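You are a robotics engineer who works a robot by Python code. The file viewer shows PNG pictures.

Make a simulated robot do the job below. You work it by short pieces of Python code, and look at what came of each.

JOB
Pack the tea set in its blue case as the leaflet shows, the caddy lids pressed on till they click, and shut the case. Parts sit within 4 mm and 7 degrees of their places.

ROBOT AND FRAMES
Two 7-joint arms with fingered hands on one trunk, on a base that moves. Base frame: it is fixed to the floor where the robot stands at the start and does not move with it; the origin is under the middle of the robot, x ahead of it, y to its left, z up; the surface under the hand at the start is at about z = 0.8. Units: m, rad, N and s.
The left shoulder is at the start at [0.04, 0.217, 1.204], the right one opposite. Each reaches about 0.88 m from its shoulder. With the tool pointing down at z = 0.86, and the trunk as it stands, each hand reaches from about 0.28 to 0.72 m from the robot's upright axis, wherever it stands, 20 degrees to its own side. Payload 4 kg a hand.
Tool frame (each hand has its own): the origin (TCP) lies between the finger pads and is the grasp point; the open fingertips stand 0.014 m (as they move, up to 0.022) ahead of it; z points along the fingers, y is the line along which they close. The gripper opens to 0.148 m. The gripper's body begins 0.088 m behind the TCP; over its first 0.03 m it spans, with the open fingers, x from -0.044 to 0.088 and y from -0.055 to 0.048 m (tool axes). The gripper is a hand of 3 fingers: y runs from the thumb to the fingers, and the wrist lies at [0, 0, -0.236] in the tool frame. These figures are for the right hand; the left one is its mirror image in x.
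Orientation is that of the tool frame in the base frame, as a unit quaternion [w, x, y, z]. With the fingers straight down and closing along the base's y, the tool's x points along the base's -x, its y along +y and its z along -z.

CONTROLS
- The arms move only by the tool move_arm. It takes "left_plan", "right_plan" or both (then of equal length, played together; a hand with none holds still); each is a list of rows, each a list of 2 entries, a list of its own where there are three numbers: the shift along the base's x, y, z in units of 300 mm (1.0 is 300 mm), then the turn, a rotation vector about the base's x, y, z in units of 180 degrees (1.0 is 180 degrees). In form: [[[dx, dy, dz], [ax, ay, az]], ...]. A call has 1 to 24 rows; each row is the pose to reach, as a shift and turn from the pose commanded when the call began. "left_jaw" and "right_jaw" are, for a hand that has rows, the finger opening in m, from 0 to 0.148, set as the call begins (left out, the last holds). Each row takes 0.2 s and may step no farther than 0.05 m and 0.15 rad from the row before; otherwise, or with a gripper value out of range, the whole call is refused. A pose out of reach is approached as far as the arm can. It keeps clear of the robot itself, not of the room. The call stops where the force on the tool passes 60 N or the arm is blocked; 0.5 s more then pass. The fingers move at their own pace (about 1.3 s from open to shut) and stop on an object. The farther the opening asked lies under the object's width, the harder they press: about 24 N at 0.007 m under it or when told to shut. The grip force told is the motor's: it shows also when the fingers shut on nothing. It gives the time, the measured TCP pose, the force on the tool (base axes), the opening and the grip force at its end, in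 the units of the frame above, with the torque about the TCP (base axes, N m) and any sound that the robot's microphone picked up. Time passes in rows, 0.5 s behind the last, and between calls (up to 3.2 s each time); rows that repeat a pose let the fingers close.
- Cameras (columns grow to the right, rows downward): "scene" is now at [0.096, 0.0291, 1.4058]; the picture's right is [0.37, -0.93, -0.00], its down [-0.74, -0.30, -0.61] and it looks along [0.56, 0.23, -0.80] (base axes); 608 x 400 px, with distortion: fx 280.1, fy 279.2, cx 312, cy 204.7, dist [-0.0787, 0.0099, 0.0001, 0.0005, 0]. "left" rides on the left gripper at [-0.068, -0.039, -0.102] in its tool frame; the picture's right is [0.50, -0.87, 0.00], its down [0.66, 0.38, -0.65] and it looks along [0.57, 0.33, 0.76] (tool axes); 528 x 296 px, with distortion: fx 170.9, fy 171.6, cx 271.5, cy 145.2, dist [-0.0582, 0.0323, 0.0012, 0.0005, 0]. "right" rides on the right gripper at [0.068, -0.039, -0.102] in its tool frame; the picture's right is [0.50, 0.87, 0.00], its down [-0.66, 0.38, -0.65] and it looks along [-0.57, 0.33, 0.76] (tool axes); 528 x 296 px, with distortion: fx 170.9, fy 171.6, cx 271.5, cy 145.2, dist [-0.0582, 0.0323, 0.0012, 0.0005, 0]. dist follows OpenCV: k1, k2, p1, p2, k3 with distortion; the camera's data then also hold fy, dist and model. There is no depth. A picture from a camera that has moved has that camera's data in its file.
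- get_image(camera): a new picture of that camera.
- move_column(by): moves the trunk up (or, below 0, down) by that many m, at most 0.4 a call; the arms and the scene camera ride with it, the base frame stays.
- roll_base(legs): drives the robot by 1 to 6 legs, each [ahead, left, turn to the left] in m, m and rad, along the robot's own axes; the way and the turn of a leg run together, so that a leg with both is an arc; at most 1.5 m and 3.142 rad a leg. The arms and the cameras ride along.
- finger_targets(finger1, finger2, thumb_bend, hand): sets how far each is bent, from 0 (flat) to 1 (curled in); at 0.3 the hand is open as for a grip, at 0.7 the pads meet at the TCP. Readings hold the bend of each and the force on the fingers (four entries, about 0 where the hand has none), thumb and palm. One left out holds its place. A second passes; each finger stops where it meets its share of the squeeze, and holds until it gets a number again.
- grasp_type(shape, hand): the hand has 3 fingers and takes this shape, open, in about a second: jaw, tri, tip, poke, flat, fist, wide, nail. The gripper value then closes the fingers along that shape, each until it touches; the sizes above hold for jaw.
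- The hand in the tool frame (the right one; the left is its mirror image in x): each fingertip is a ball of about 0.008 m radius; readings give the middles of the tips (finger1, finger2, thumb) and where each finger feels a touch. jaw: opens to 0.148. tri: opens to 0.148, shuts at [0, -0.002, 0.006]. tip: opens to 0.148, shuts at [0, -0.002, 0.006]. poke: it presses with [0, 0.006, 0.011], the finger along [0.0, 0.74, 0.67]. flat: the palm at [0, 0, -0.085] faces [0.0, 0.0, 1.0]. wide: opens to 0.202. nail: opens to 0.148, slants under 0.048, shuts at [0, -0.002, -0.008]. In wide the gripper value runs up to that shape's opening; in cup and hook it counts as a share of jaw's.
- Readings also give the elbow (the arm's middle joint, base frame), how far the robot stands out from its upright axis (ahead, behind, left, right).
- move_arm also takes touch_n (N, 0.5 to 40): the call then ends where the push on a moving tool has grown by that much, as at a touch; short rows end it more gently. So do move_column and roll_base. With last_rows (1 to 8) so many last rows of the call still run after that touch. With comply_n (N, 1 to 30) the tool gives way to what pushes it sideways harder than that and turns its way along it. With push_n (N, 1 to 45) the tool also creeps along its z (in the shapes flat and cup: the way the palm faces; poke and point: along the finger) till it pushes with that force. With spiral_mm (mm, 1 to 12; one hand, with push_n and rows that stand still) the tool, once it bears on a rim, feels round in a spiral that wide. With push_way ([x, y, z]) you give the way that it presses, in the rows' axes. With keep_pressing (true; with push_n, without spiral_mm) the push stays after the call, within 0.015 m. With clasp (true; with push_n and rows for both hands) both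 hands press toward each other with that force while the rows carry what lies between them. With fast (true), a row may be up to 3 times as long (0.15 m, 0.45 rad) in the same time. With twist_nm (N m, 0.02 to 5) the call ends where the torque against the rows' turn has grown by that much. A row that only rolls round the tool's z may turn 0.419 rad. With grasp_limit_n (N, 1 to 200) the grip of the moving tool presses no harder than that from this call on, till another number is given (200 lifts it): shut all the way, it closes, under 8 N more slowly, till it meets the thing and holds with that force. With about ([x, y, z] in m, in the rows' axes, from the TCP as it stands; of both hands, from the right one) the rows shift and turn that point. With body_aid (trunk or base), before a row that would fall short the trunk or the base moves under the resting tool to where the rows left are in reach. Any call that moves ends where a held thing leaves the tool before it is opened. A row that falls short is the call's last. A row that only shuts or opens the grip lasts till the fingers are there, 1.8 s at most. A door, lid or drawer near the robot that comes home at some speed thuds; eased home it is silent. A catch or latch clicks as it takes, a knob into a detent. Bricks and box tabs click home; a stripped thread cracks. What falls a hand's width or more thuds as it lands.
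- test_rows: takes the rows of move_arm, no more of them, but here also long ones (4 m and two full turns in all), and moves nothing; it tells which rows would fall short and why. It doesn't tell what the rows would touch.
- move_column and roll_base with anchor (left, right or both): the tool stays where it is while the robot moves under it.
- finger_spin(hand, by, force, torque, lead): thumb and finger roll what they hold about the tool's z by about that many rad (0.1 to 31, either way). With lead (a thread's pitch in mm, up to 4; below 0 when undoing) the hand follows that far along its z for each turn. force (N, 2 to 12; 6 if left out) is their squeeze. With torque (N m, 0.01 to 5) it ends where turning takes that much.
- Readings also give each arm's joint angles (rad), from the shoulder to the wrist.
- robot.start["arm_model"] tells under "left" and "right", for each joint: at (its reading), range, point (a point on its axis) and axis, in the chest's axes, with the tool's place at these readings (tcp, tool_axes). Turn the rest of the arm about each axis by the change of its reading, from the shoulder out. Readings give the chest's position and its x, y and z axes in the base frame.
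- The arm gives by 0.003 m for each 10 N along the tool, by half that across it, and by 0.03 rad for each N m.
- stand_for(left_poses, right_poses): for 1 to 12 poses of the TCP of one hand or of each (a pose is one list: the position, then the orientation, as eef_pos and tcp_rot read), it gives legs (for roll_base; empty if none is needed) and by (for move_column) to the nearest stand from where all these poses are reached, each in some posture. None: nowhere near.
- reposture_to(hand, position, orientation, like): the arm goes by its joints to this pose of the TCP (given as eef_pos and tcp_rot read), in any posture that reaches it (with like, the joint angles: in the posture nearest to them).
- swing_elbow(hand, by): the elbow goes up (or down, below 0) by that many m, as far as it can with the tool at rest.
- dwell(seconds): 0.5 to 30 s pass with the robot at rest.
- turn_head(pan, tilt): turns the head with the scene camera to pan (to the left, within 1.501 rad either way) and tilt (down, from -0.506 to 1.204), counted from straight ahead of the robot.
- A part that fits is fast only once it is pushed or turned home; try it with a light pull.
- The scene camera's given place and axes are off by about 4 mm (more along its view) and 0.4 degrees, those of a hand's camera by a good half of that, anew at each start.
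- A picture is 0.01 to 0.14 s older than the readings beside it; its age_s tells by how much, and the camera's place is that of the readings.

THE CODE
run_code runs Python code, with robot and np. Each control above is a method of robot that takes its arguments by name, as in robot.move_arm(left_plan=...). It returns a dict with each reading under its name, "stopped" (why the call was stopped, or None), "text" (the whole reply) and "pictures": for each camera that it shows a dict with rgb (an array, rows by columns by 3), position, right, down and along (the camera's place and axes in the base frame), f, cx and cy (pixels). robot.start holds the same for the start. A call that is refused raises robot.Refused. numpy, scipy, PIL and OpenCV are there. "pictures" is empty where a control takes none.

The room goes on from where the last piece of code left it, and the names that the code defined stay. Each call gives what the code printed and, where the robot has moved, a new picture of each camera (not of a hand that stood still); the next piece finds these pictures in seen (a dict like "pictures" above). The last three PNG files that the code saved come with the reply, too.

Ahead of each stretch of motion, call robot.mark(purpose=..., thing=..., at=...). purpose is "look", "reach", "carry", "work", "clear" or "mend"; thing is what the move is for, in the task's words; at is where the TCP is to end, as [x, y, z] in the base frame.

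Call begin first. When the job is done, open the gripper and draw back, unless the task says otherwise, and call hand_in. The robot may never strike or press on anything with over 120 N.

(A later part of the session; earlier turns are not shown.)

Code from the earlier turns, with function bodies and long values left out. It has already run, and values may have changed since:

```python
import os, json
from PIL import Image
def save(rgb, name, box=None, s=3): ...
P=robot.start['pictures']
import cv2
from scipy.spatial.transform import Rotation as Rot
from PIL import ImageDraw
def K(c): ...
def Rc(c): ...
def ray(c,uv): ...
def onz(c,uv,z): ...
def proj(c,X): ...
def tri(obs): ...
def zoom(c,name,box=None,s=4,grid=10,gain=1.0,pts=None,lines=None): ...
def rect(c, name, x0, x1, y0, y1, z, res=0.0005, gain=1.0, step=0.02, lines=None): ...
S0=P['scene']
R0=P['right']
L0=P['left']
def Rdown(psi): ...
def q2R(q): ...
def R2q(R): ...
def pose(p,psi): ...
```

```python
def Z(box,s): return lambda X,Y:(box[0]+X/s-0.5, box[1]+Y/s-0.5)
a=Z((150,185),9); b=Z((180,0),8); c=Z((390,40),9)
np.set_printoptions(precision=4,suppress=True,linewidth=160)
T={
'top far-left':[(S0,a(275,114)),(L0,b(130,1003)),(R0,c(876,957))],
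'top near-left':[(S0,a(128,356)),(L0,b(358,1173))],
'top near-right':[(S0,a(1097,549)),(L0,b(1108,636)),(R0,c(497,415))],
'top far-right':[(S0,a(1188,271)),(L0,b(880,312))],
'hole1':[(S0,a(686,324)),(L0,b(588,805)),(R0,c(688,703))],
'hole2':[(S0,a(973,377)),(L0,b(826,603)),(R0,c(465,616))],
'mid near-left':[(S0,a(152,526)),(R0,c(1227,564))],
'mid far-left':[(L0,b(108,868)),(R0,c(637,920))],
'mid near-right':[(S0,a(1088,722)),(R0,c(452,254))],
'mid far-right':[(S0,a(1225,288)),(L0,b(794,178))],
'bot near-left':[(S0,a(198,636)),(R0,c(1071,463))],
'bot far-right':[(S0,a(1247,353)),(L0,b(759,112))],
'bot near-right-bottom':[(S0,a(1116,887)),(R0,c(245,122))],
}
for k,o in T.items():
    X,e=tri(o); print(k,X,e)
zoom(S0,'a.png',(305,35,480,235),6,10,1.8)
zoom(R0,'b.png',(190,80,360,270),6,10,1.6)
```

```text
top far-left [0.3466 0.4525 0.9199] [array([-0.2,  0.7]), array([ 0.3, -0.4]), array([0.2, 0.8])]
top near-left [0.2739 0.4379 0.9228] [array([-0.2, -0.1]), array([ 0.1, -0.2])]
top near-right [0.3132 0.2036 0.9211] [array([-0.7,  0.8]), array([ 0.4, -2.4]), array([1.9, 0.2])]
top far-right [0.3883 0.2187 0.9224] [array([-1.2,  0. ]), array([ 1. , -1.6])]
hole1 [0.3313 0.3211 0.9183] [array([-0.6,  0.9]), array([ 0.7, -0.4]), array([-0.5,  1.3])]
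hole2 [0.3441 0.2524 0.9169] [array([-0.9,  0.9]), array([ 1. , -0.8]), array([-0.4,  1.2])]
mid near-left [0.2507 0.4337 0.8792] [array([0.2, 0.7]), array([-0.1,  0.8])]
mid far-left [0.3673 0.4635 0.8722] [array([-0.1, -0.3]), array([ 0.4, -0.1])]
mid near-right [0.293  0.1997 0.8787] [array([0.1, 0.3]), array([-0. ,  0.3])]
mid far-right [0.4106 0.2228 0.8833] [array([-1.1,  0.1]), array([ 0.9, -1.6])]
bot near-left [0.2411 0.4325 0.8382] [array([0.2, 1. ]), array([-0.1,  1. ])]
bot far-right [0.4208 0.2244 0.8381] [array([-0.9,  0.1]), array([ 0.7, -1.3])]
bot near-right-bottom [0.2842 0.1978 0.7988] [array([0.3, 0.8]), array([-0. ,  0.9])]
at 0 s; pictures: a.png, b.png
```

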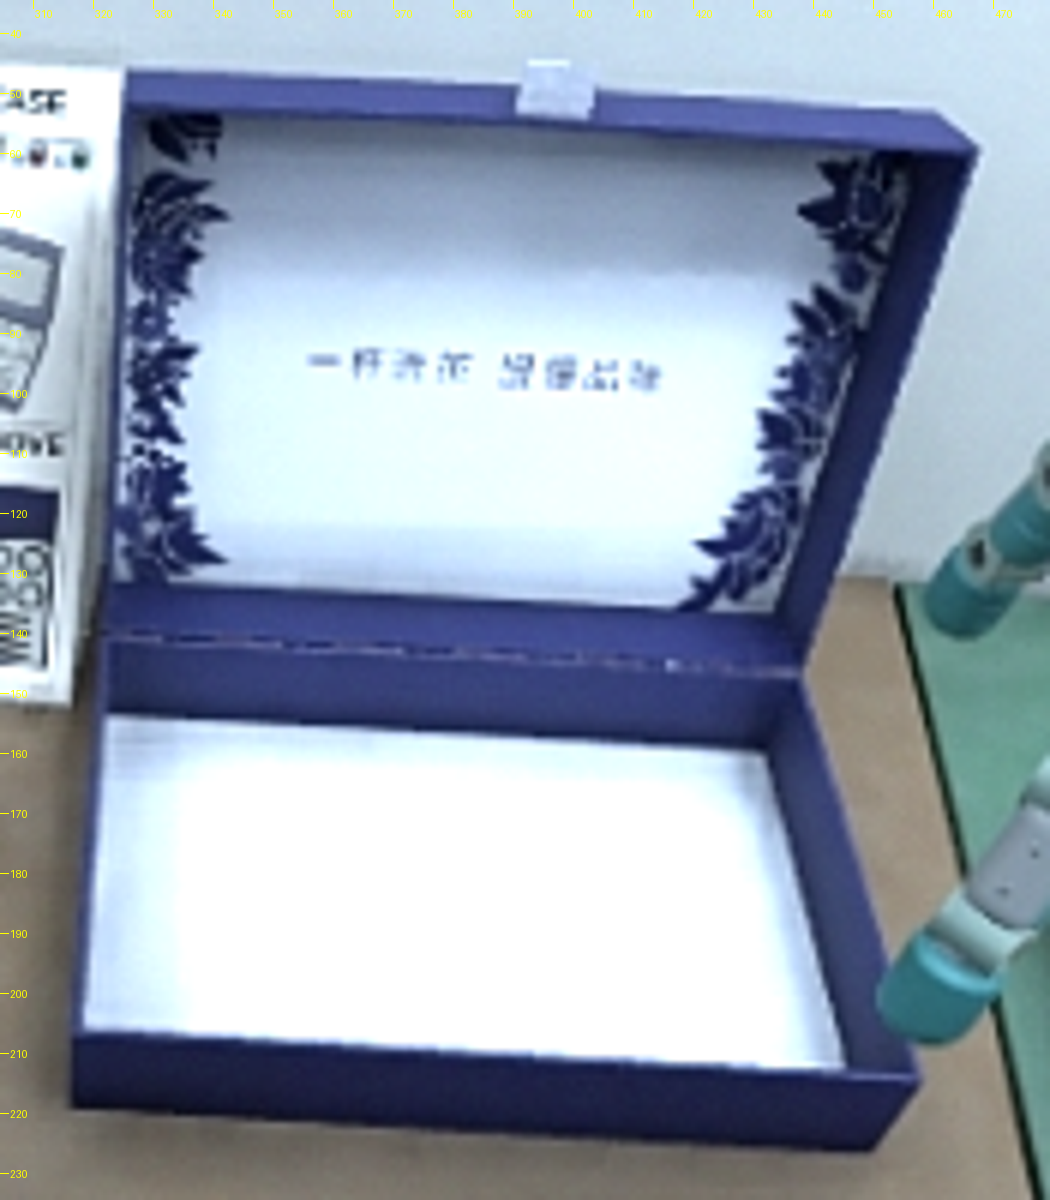

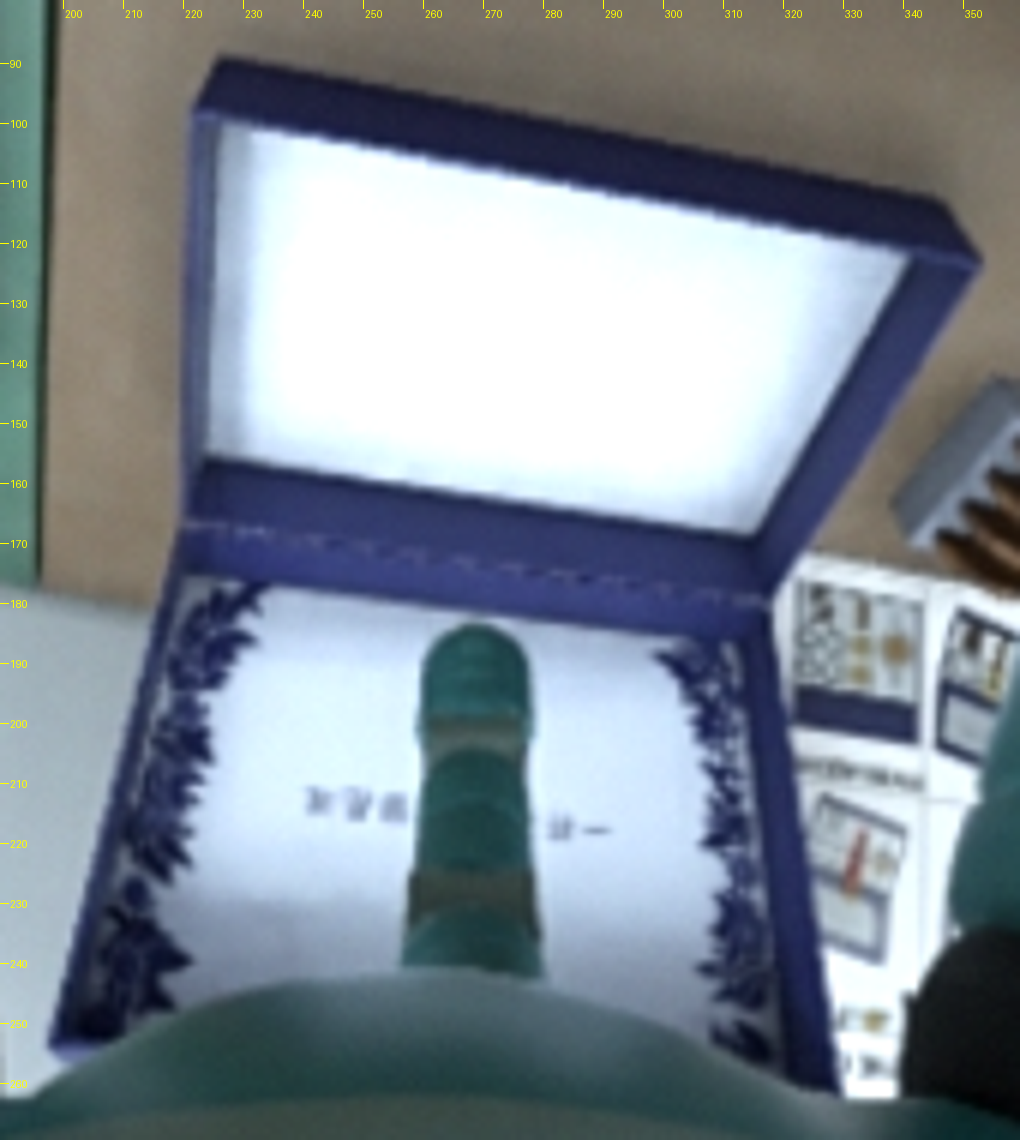

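```python
a=Z((305,35),6); b=Z((190,80),6)
T={
'FL bottom':[(S0,a(70,1108)),(R0,b(943,200))],
'FL top':[(S0,a(72,1032)),(R0,b(985,262))],
'FR bottom':[(S0,a(876,1151)),(R0,b(219,54))],
'FR top':[(S0,a(923,1079)),(R0,b(191,108))],
'BL top':[(S0,a(101,638)),(R0,b(773,601))],
'BR top':[(S0,a(805,673)),(R0,b(180,523))],
'BR floor':[(S0,a(767,750)),(R0,b(206,457))],
'BL floor':[(S0,a(106,714)),(R0,b(753,536))],
'lid R top':[(S0,a(981,148)),(R0,b(48,1050))],
}
for k,o in T.items():
    X,e=tri(o); print(k,X,e)
print('leaflet', onz(S0,a(72,706),0.8))

class St: pass
st=St(); st.r=robot.start; st.log=[]
def upd(r):
    if isinstance(r,dict) and 'left_eef_pos' in r: st.r=r
    return r
def cur(h): return np.array(st.r[h+'_eef_pos'],float), q2R(st.r[h+'_tcp_rot'])
def yaw(R):
    y=R.as_matrix()[:,1]; return np.degrees(np.arctan2(y[1],y[0]))
def show(r=None,hands=('left','right')):
    r=r or st.r
    print('t',r['time_s'],'stopped:',r['stopped'], 'base',r.get('robot x, y, heading'),'chest',r.get('chest position'))
    for h in hands:
        R=q2R(r[h+'_tcp_rot'])
        print(' ',h,r[h+'_eef_pos'],'yaw %.1f'%yaw(R),'z',np.round(R.as_matrix()[:,2],3),'F',r[h+'_wrist_force'],'M',r[h+'_moment'],'gap',r[h+'_finger_gap'],'gf',r[h+'_grasp_force'],'bend',r[h+'_bend'],'ff',r[h+'_finger forces'])
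        print('    tips',r[h+'_fingertips'],'q',r[h+'_joint angles'])
    extra=[l for l in r['text'].split('\n') if not any(l.startswith(k) for k in ('time_s','left_eef','left_tcp','left_wrist','left_moment','left_finger','left_grasp','left_shape','left_bend','left_joint','left_elbow','right_eef','right_tcp','right_wrist','right_moment','right_finger','right_grasp','right_shape','right_bend','right_joint','right_elbow','trunk travel','robot x','stands out','chest','head pan'))]
    if extra: print('  ',extra)
def dense(p0,R0_,wps,blend=0.03,n=60):
    # wps: list of (pos, Rot or None); corners are rounded
    Ps=[np.array(p0,float)];Rs=[R0_]
    for p,R in wps:
        Ps.append(np.array(p,float) if p is not None else Ps[-1]); Rs.append(R if R is not None else Rs[-1])
    pts=[];rots=[]
    for i in range(len(Ps)-1):
        rv=(Rs[i+1]*Rs[i].inv()).as_rotvec()
        c=max(np.linalg.norm(Ps[i+1]-Ps[i])/0.05,np.linalg.norm(rv)/0.15)
        m=max(int(np.ceil(c*n/2)),1)
        for k in range(m):
            t=k/m; pts.append(Ps[i]+(Ps[i+1]-Ps[i])*t); rots.append((Rot.from_rotvec(rv*t)*Rs[i]).as_quat())
    pts.append(Ps[-1]);rots.append(Rs[-1].as_quat())
    pts=np.array(pts);rots=np.array(rots)
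    for i in range(1,len(rots)):
        if rots[i]@rots[i-1]<0: rots[i]=-rots[i]
    w=int(blend/0.05*n/2)
    if w>0 and len(Ps)>2:
        p2=pts.copy();r2=rots.copy();N=len(pts)
        for i in range(N):
            k=min(w,i,N-1-i); p2[i]=pts[i-k:i+k+1].mean(0); r2[i]=rots[i-k:i+k+1].mean(0)
        pts,rots=p2,r2
    return pts,Rot.from_quat(rots)
def plan(h,wps,step=0.04,astep=0.135,blend=0.03,n=None,hold=0,ease=True,start=None):
    p0,Rs0=start if start is not None else cur(h)
    pts,rots=dense(p0,Rs0,wps,blend)
    dl=np.linalg.norm(np.diff(pts,axis=0),axis=1); da=(rots[1:]*rots[:-1].inv()).magnitude()
    c=np.r_[0,np.cumsum(np.maximum(np.maximum(dl/step,da/astep),1e-9))]
    def prof(N):
        v=np.ones(N)
        if ease and N>=4: v[0]=0.6; v[-1]=0.35; v[-2]=0.75
        elif ease and N==3: v[-1]=0.5
        return v
    if n is None:
        N=1
        while prof(N).sum()<c[-1]: N+=1
    else: N=n
    v=prof(N); s=np.cumsum(v)/v.sum()*c[-1]
    rows=[];prev=np.zeros(3)
    Q=rots.as_quat()
    for x in s:
        f=np.interp(x,c,np.arange(len(c))); i=min(int(f),len(c)-2); t=f-i
        p=pts[i]*(1-t)+pts[i+1]*t
        q1=Q[i+1] if Q[i]@Q[i+1]>0 else -Q[i+1]
        R=Rot.from_quat(Q[i]*(1-t)+q1*t)
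        rv=(R*Rs0.inv()).as_rotvec()
        rows.append([[float(z) for z in (p-p0)/0.3],[float(z) for z in rv/np.pi]])
    return rows+[rows[-1]]*hold
def go(h,wps,jaw=None,step=0.04,astep=0.135,blend=0.03,n=None,hold=0,ease=True,quiet=False,**kw):
    rows=plan(h,wps,step,astep,blend,n,hold,ease)
    args={h+'_plan':rows}
    if jaw is not None: args[h+'_jaw']=float(jaw)
    r=upd(robot.move_arm(**args,**kw))
    if not quiet: show(r,(h,))
    return r
def test(h,wps,**k):
    rows=plan(h,wps,**k)
    r=robot.test_rows(**{h+'_plan':rows}); print(len(rows),'rows:',r['text'][:900]); return r
test('left',[([0.30,0.42,1.07],Rdown(10))]);
```

```text
FL bottom [0.4815 0.1717 0.8011] [array([0.2, 0.7]), array([0. , 0.6])]
FL top [0.4811 0.1714 0.8563] [array([0.2, 0.9]), array([0. , 0.8])]
FR bottom [ 0.5788 -0.1569  0.8159] [array([0.1, 0.2]), array([0.1, 0.2])]
FR top [ 0.5806 -0.1567  0.8654] [array([0.3, 0.4]), array([0.2, 0.5])]
BL top [0.7166 0.2479 0.8546] [array([-0. ,  1.1]), array([-0.1,  0.9])]
BR top [ 0.81   -0.0837  0.8673] [array([-0.1,  0.9]), array([-0.1,  0.8])]
BR floor [ 0.8033 -0.0813  0.8213] [array([0. , 0.7]), array([-0. ,  0.6])]
BL floor [0.7149 0.2431 0.8067] [array([0., 1.]), array([-0. ,  0.8])]
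lid R top [ 0.8598 -0.0696  1.1023] [array([-1. ,  1.2]), array([-1. ,  1.4])]
leaflet [0.7254 0.2662 0.8   ]
12 rows: every row is in reach
left fingertips at the last pose, as now bent (base frame): [[0.351, 0.356, 1.066], [0.326, 0.496, 1.066], [0.218, 0.405, 1.066]]
at 0 s; pictures: scene
```

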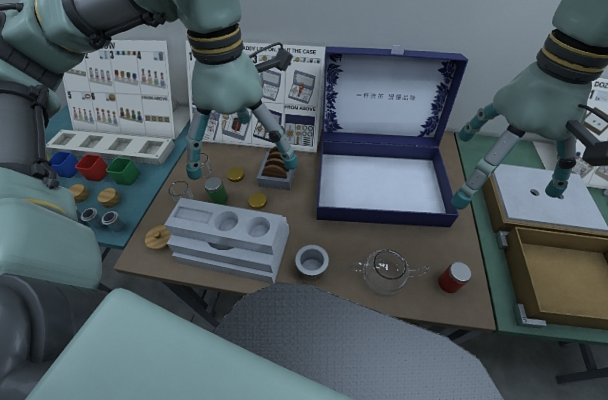

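```python
robot.mark(purpose="look",thing="leaflet",at=[0.30,0.42,1.07])
r=go('left',[([0.30,0.42,1.07],Rdown(10))])
print(r['text'])
S1=r['pictures']['scene'];L1=r['pictures']['left']
zoom(S1,'a.png',(175,30,335,165),9,10,1.2)
zoom(L1,'b.png',None,3,20,1.3)
zoom(S1,'c.png',(130,130,310,270),7,10,1.5)
```

```text
t 4.6 stopped: None base [0.0009, -0.0061, 0.004] chest [0.0036, 0.0012, 1.2066]
  left [0.2976, 0.4194, 1.0733] yaw 10.0 z [-0.002 -0.006 -1.   ] F [0.2, 0.5, -0.4] M [0.04, -0.02, -0.05] gap 0.148 gf 0.1 bend [0.3, 0.3, 0.3] ff [0.0, 0.1, 0.0, 0.0, 0.0, 0.0]
    tips [[-0.0707, 0.0409, 0.0055], [0.0708, 0.041, 0.006], [-0.0001, -0.0816, 0.0059]] q [2.861, 1.497, -2.522, 2.25, -2.091, 2.229, -3.019]
   ["left joints allow a turn about the tool's z of: [0.0, -5.934]"]
time_s: 4.6
left_eef_pos: [0.2976, 0.4194, 1.0733]
left_tcp_rot: [0.001, 0.643, 0.766, -0.003]
left_wrist_force: [0.2, 0.5, -0.4]
left_moment: [0.04, -0.02, -0.05]
left_finger_gap: 0.148
left_grasp_force: 0.1
left_shape: jaw
left_bend: [0.3, 0.3, 0.3]
left_finger forces: [0.0, 0.1, 0.0, 0.0, 0.0, 0.0]
left_fingertips: [[-0.0707, 0.0409, 0.0055], [0.0708, 0.041, 0.006], [-0.0001, -0.0816, 0.0059]]
left_joint angles: [2.861, 1.497, -2.522, 2.25, -2.091, 2.229, -3.019]
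left_elbow: [0.075, 0.5808, 1.2427]
right_eef_pos: [0.4396, -0.1042, 1.131]
right_tcp_rot: [-0.001, 0.001, 1.0, 0.0]
right_wrist_force: [0.4, 0.5, -0.7]
right_moment: [0.0, -0.02, -0.05]
right_finger_gap: 0.1478
right_grasp_force: 0.0
right_shape: jaw
right_bend: [0.3, 0.3, 0.3]
right_finger forces: [0.0, 0.0, 0.1, 0.1, 0.0, 0.0]
right_fingertips: [[0.0713, 0.0409, 0.0059], [-0.0708, 0.0407, 0.0057], [-0.0005, -0.082, 0.0057]]
right_joint angles: [1.869, 0.506, -1.447, 1.845, -2.009, 2.182, 2.19]
right_elbow: [0.358, -0.3665, 1.3085]
left joints allow a turn about the tool's z of: [0.0, -5.934]
trunk travel left (down, up): [-0.375, 0.131]
robot x, y, heading: [0.0009, -0.0061, 0.004]
stands out: [0.523, 0.276, 0.652, 0.429]
chest position: [0.0036, 0.0012, 1.2066]
chest axes: [[1.0, 0.0, -0.0035], [0.0, 1.0, -0.0014], [0.0035, 0.0014, 1.0]]
head pan, tilt: [0.38, 0.916]
Traceback (most recent call last):
  File "code6", line 5, in <module>
    S1=r['pictures']['scene'];L1=r['pictures']['left']
       ~~~~~~~~~~~~~^^^^^^^^^
KeyError: 'scene'
at 5 s; pictures: scene, left
```

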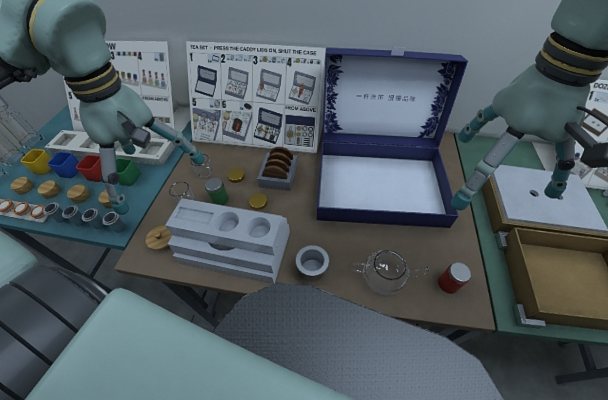

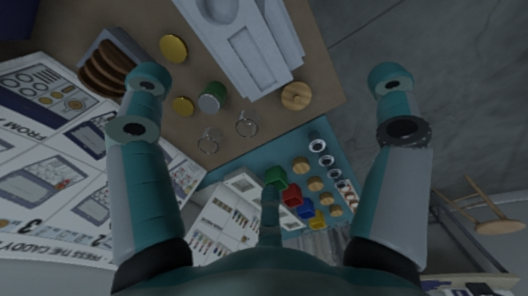

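```python
def pic(cam):
    r=robot.get_image(camera=cam); return r['pictures'][cam]
S1=seen['scene'];L1=seen['left']
zoom(S1,'a.png',(180,35,330,160),10,0,1.1)
zoom(L1,'b.png',None,3,20,1.5)
zoom(S1,'c.png',(130,130,310,270),7,10,1.5)
```

```text
at 5 s; pictures: a.png, b.png, c.png
```

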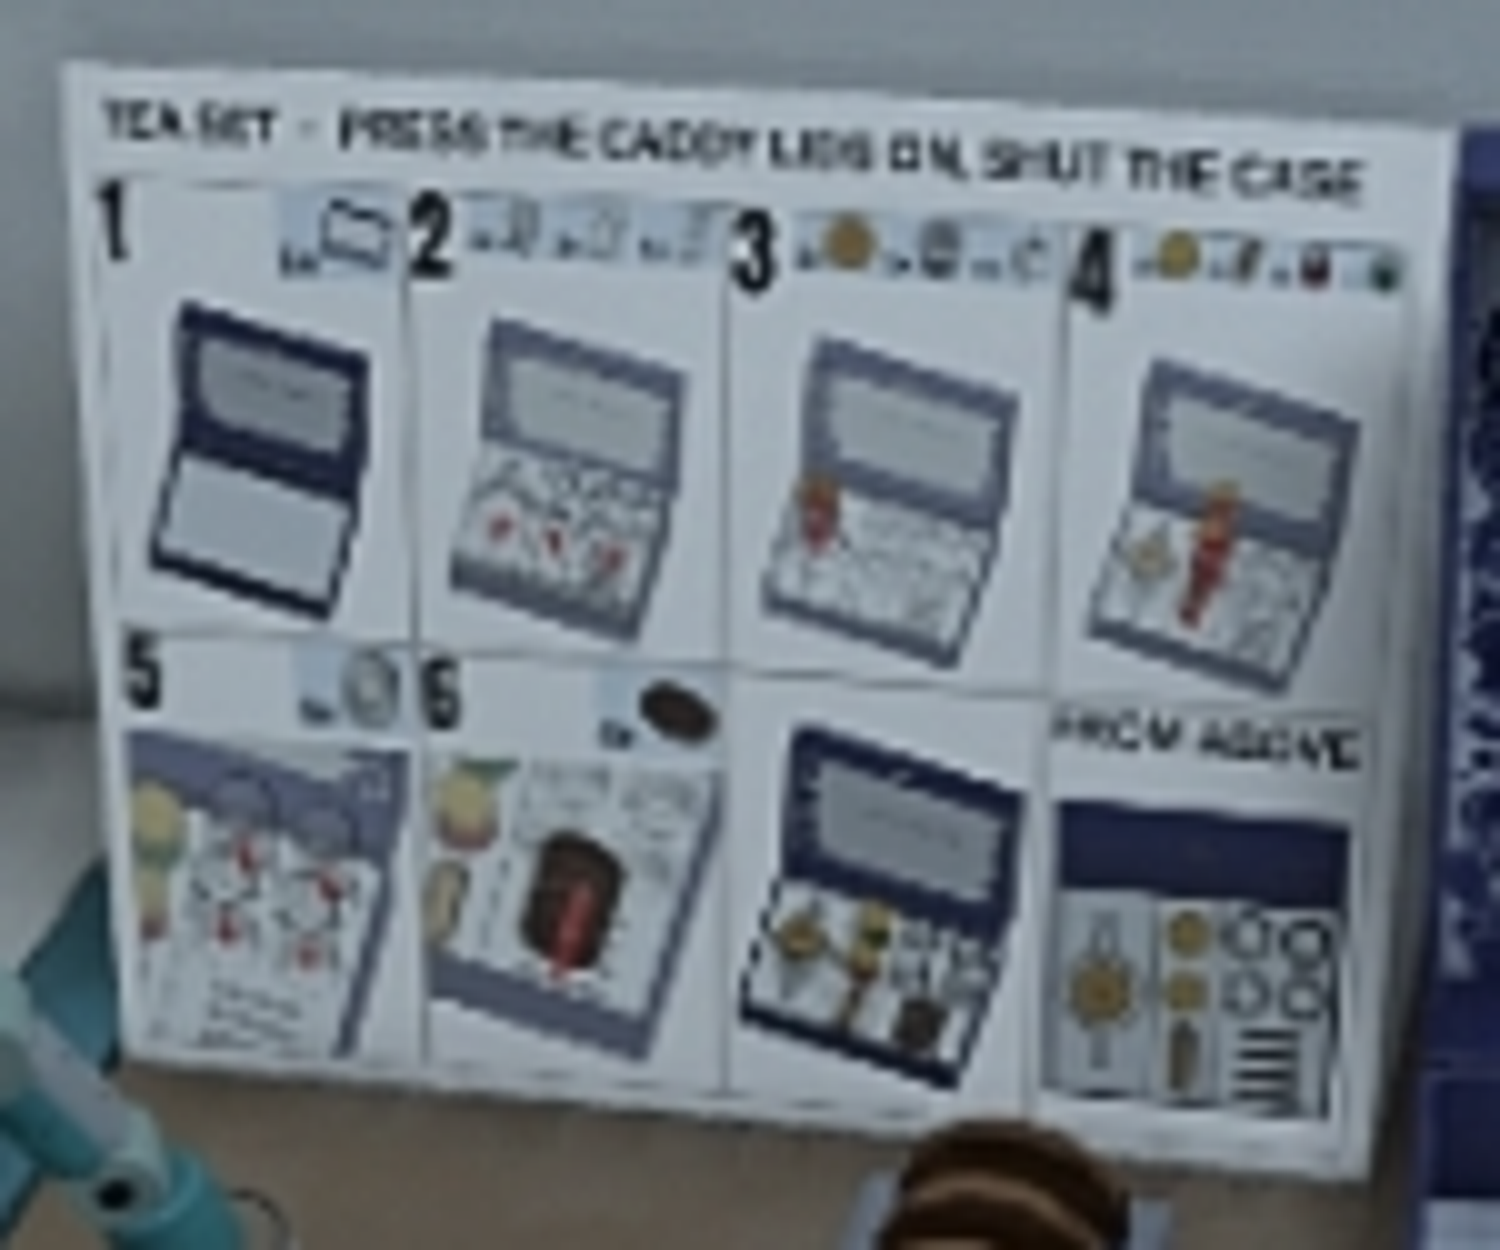

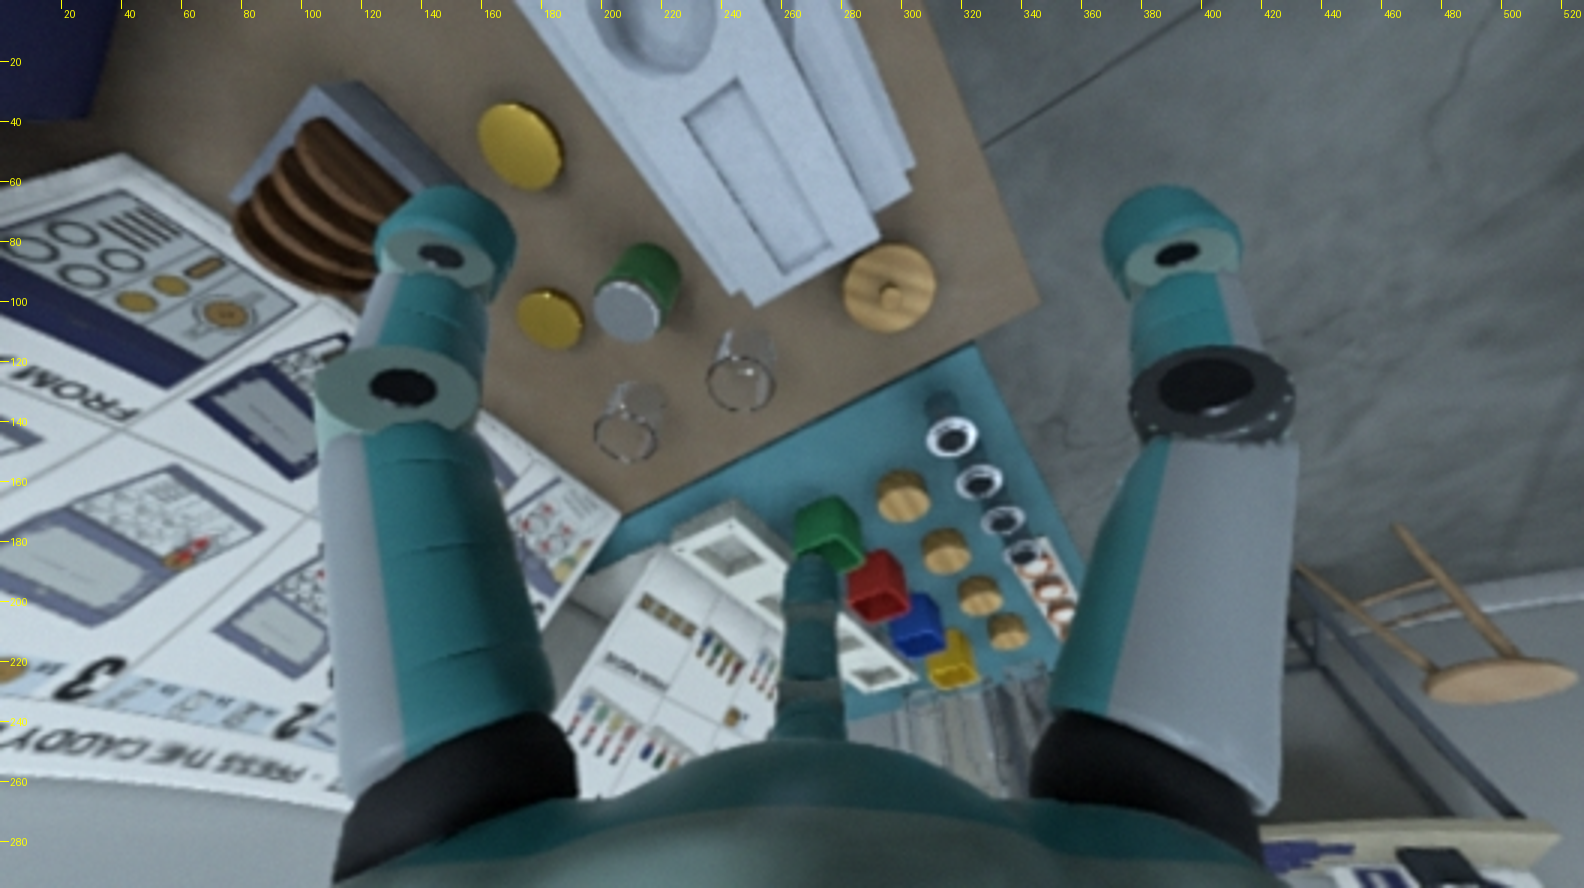

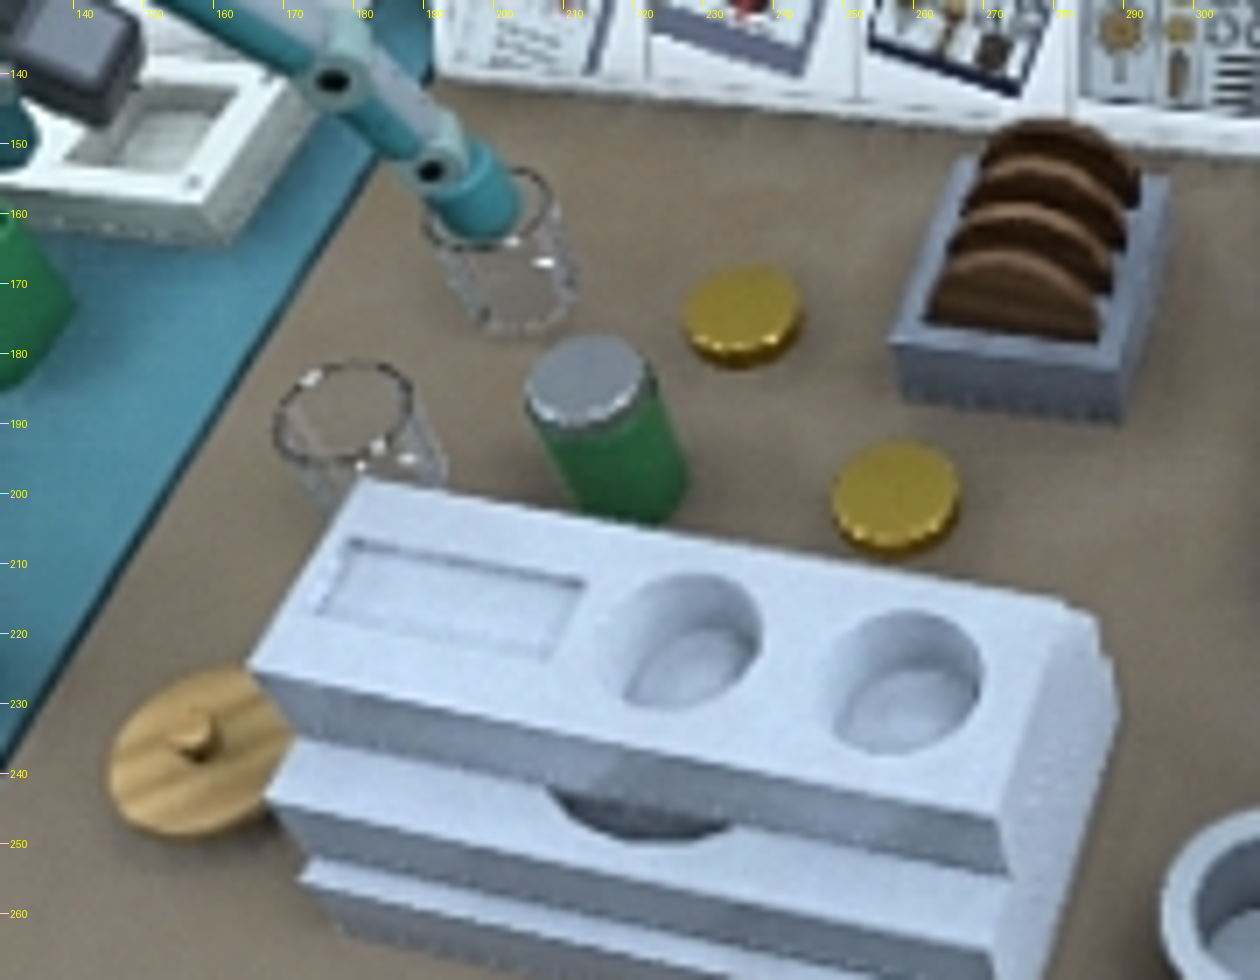

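```python
zoom(L1,'a.png',(150,60,330,180),8,10,2.0)
zoom(L0,'b.png',(70,0,230,130),8,10,2.2)
zoom(S1,'c.png',(280,200,510,340),6,10,2.0)
```

```text
at 5 s; pictures: a.png, b.png, c.png
```

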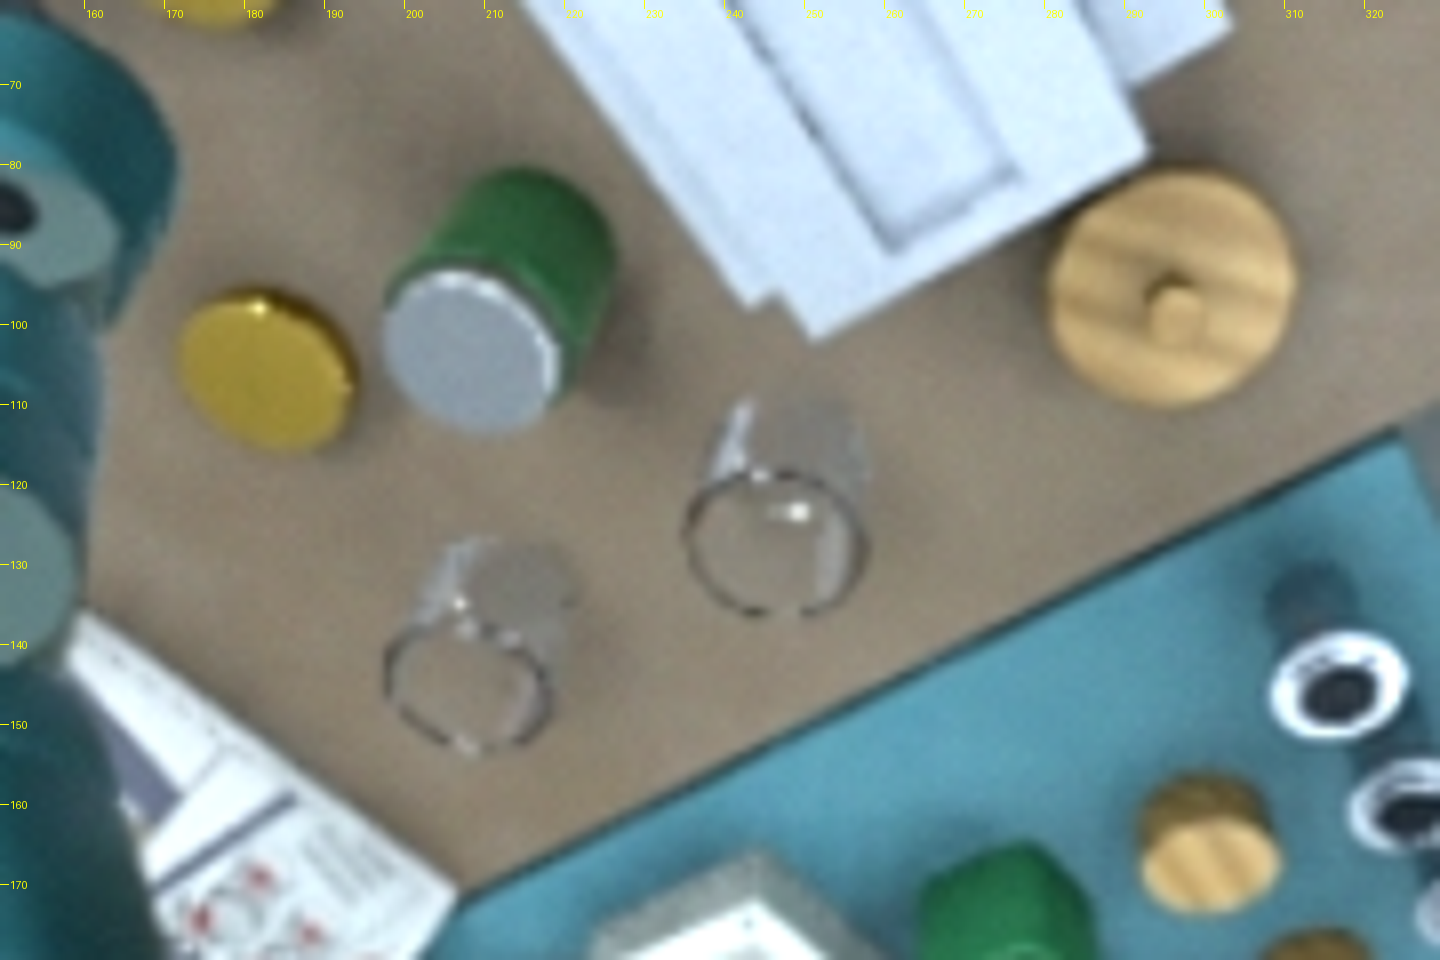

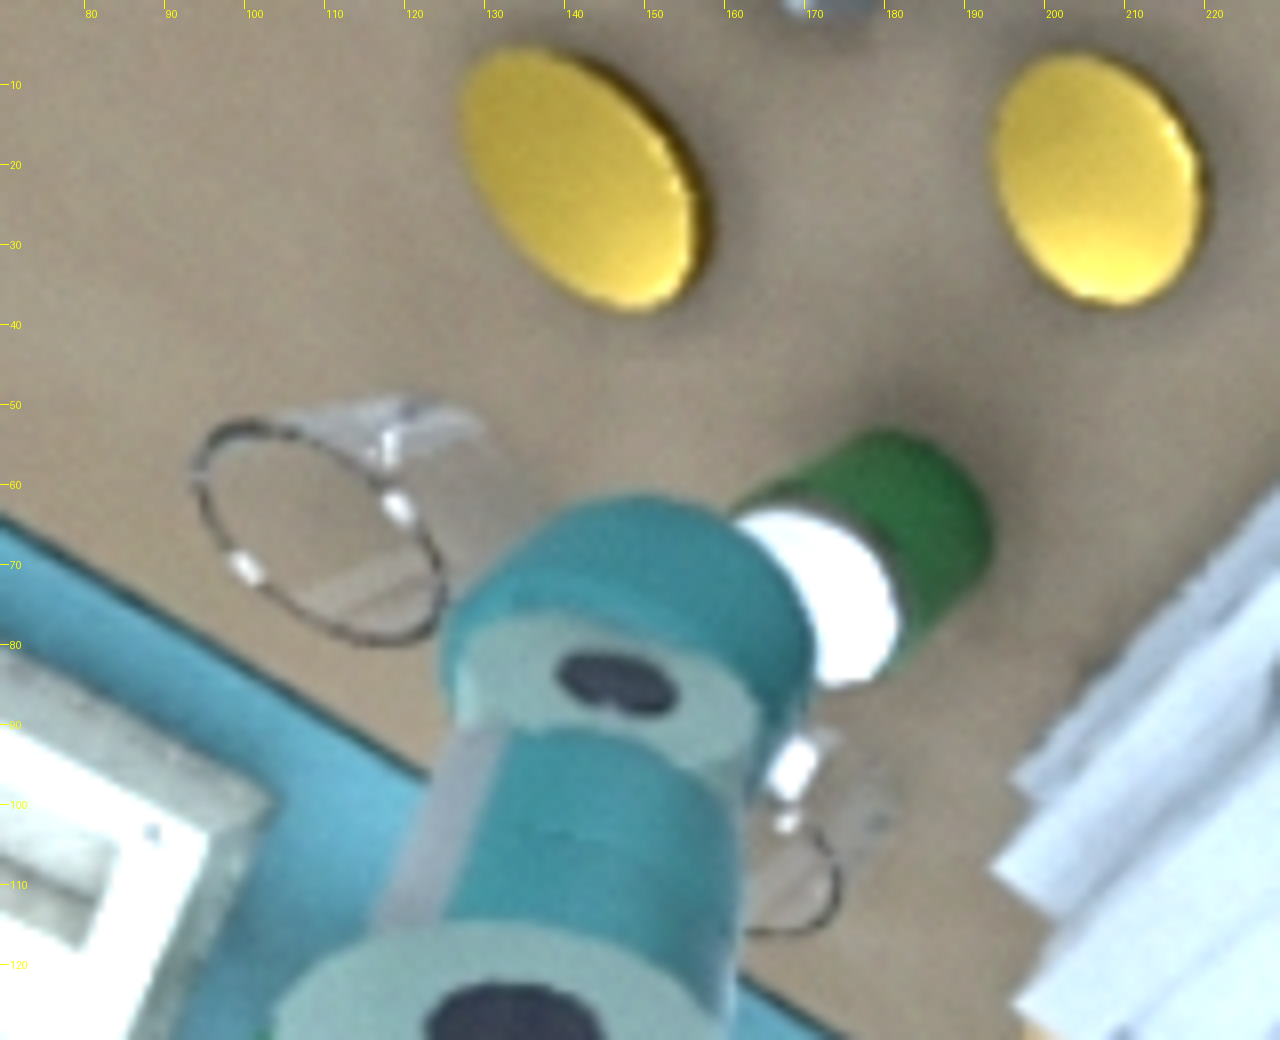

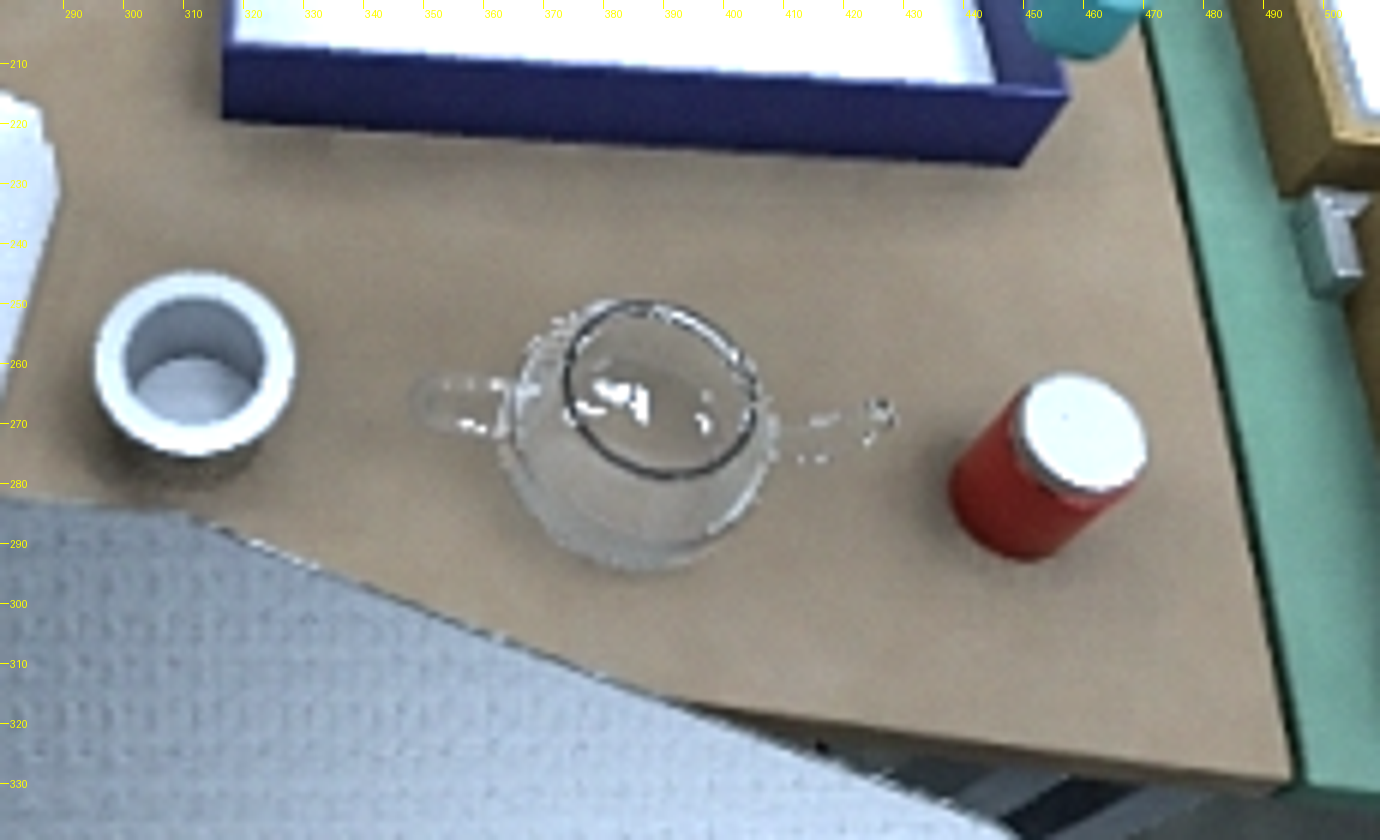

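```python
ims=[rect(c,None,0.1,0.95,-0.35,0.7,0.8,0.0014,g,0.1) for c,g in ((S1,1.6),(R0,1.6),(L0,2.0),(L1,1.8))]
W,H=ims[0].size
M=Image.new('RGB',(2*W,2*H))
for i,im in enumerate(ims): M.paste(im,((i%2)*W,(i//2)*H))
M.save('a.png')
zoom(L1,'b.png',(0,40,130,170),9,10,1.5)
zoom(S1,'c.png',(0,100,200,260),7,10,1.8)
```

```text
at 5 s; pictures: a.png, b.png, c.png
```

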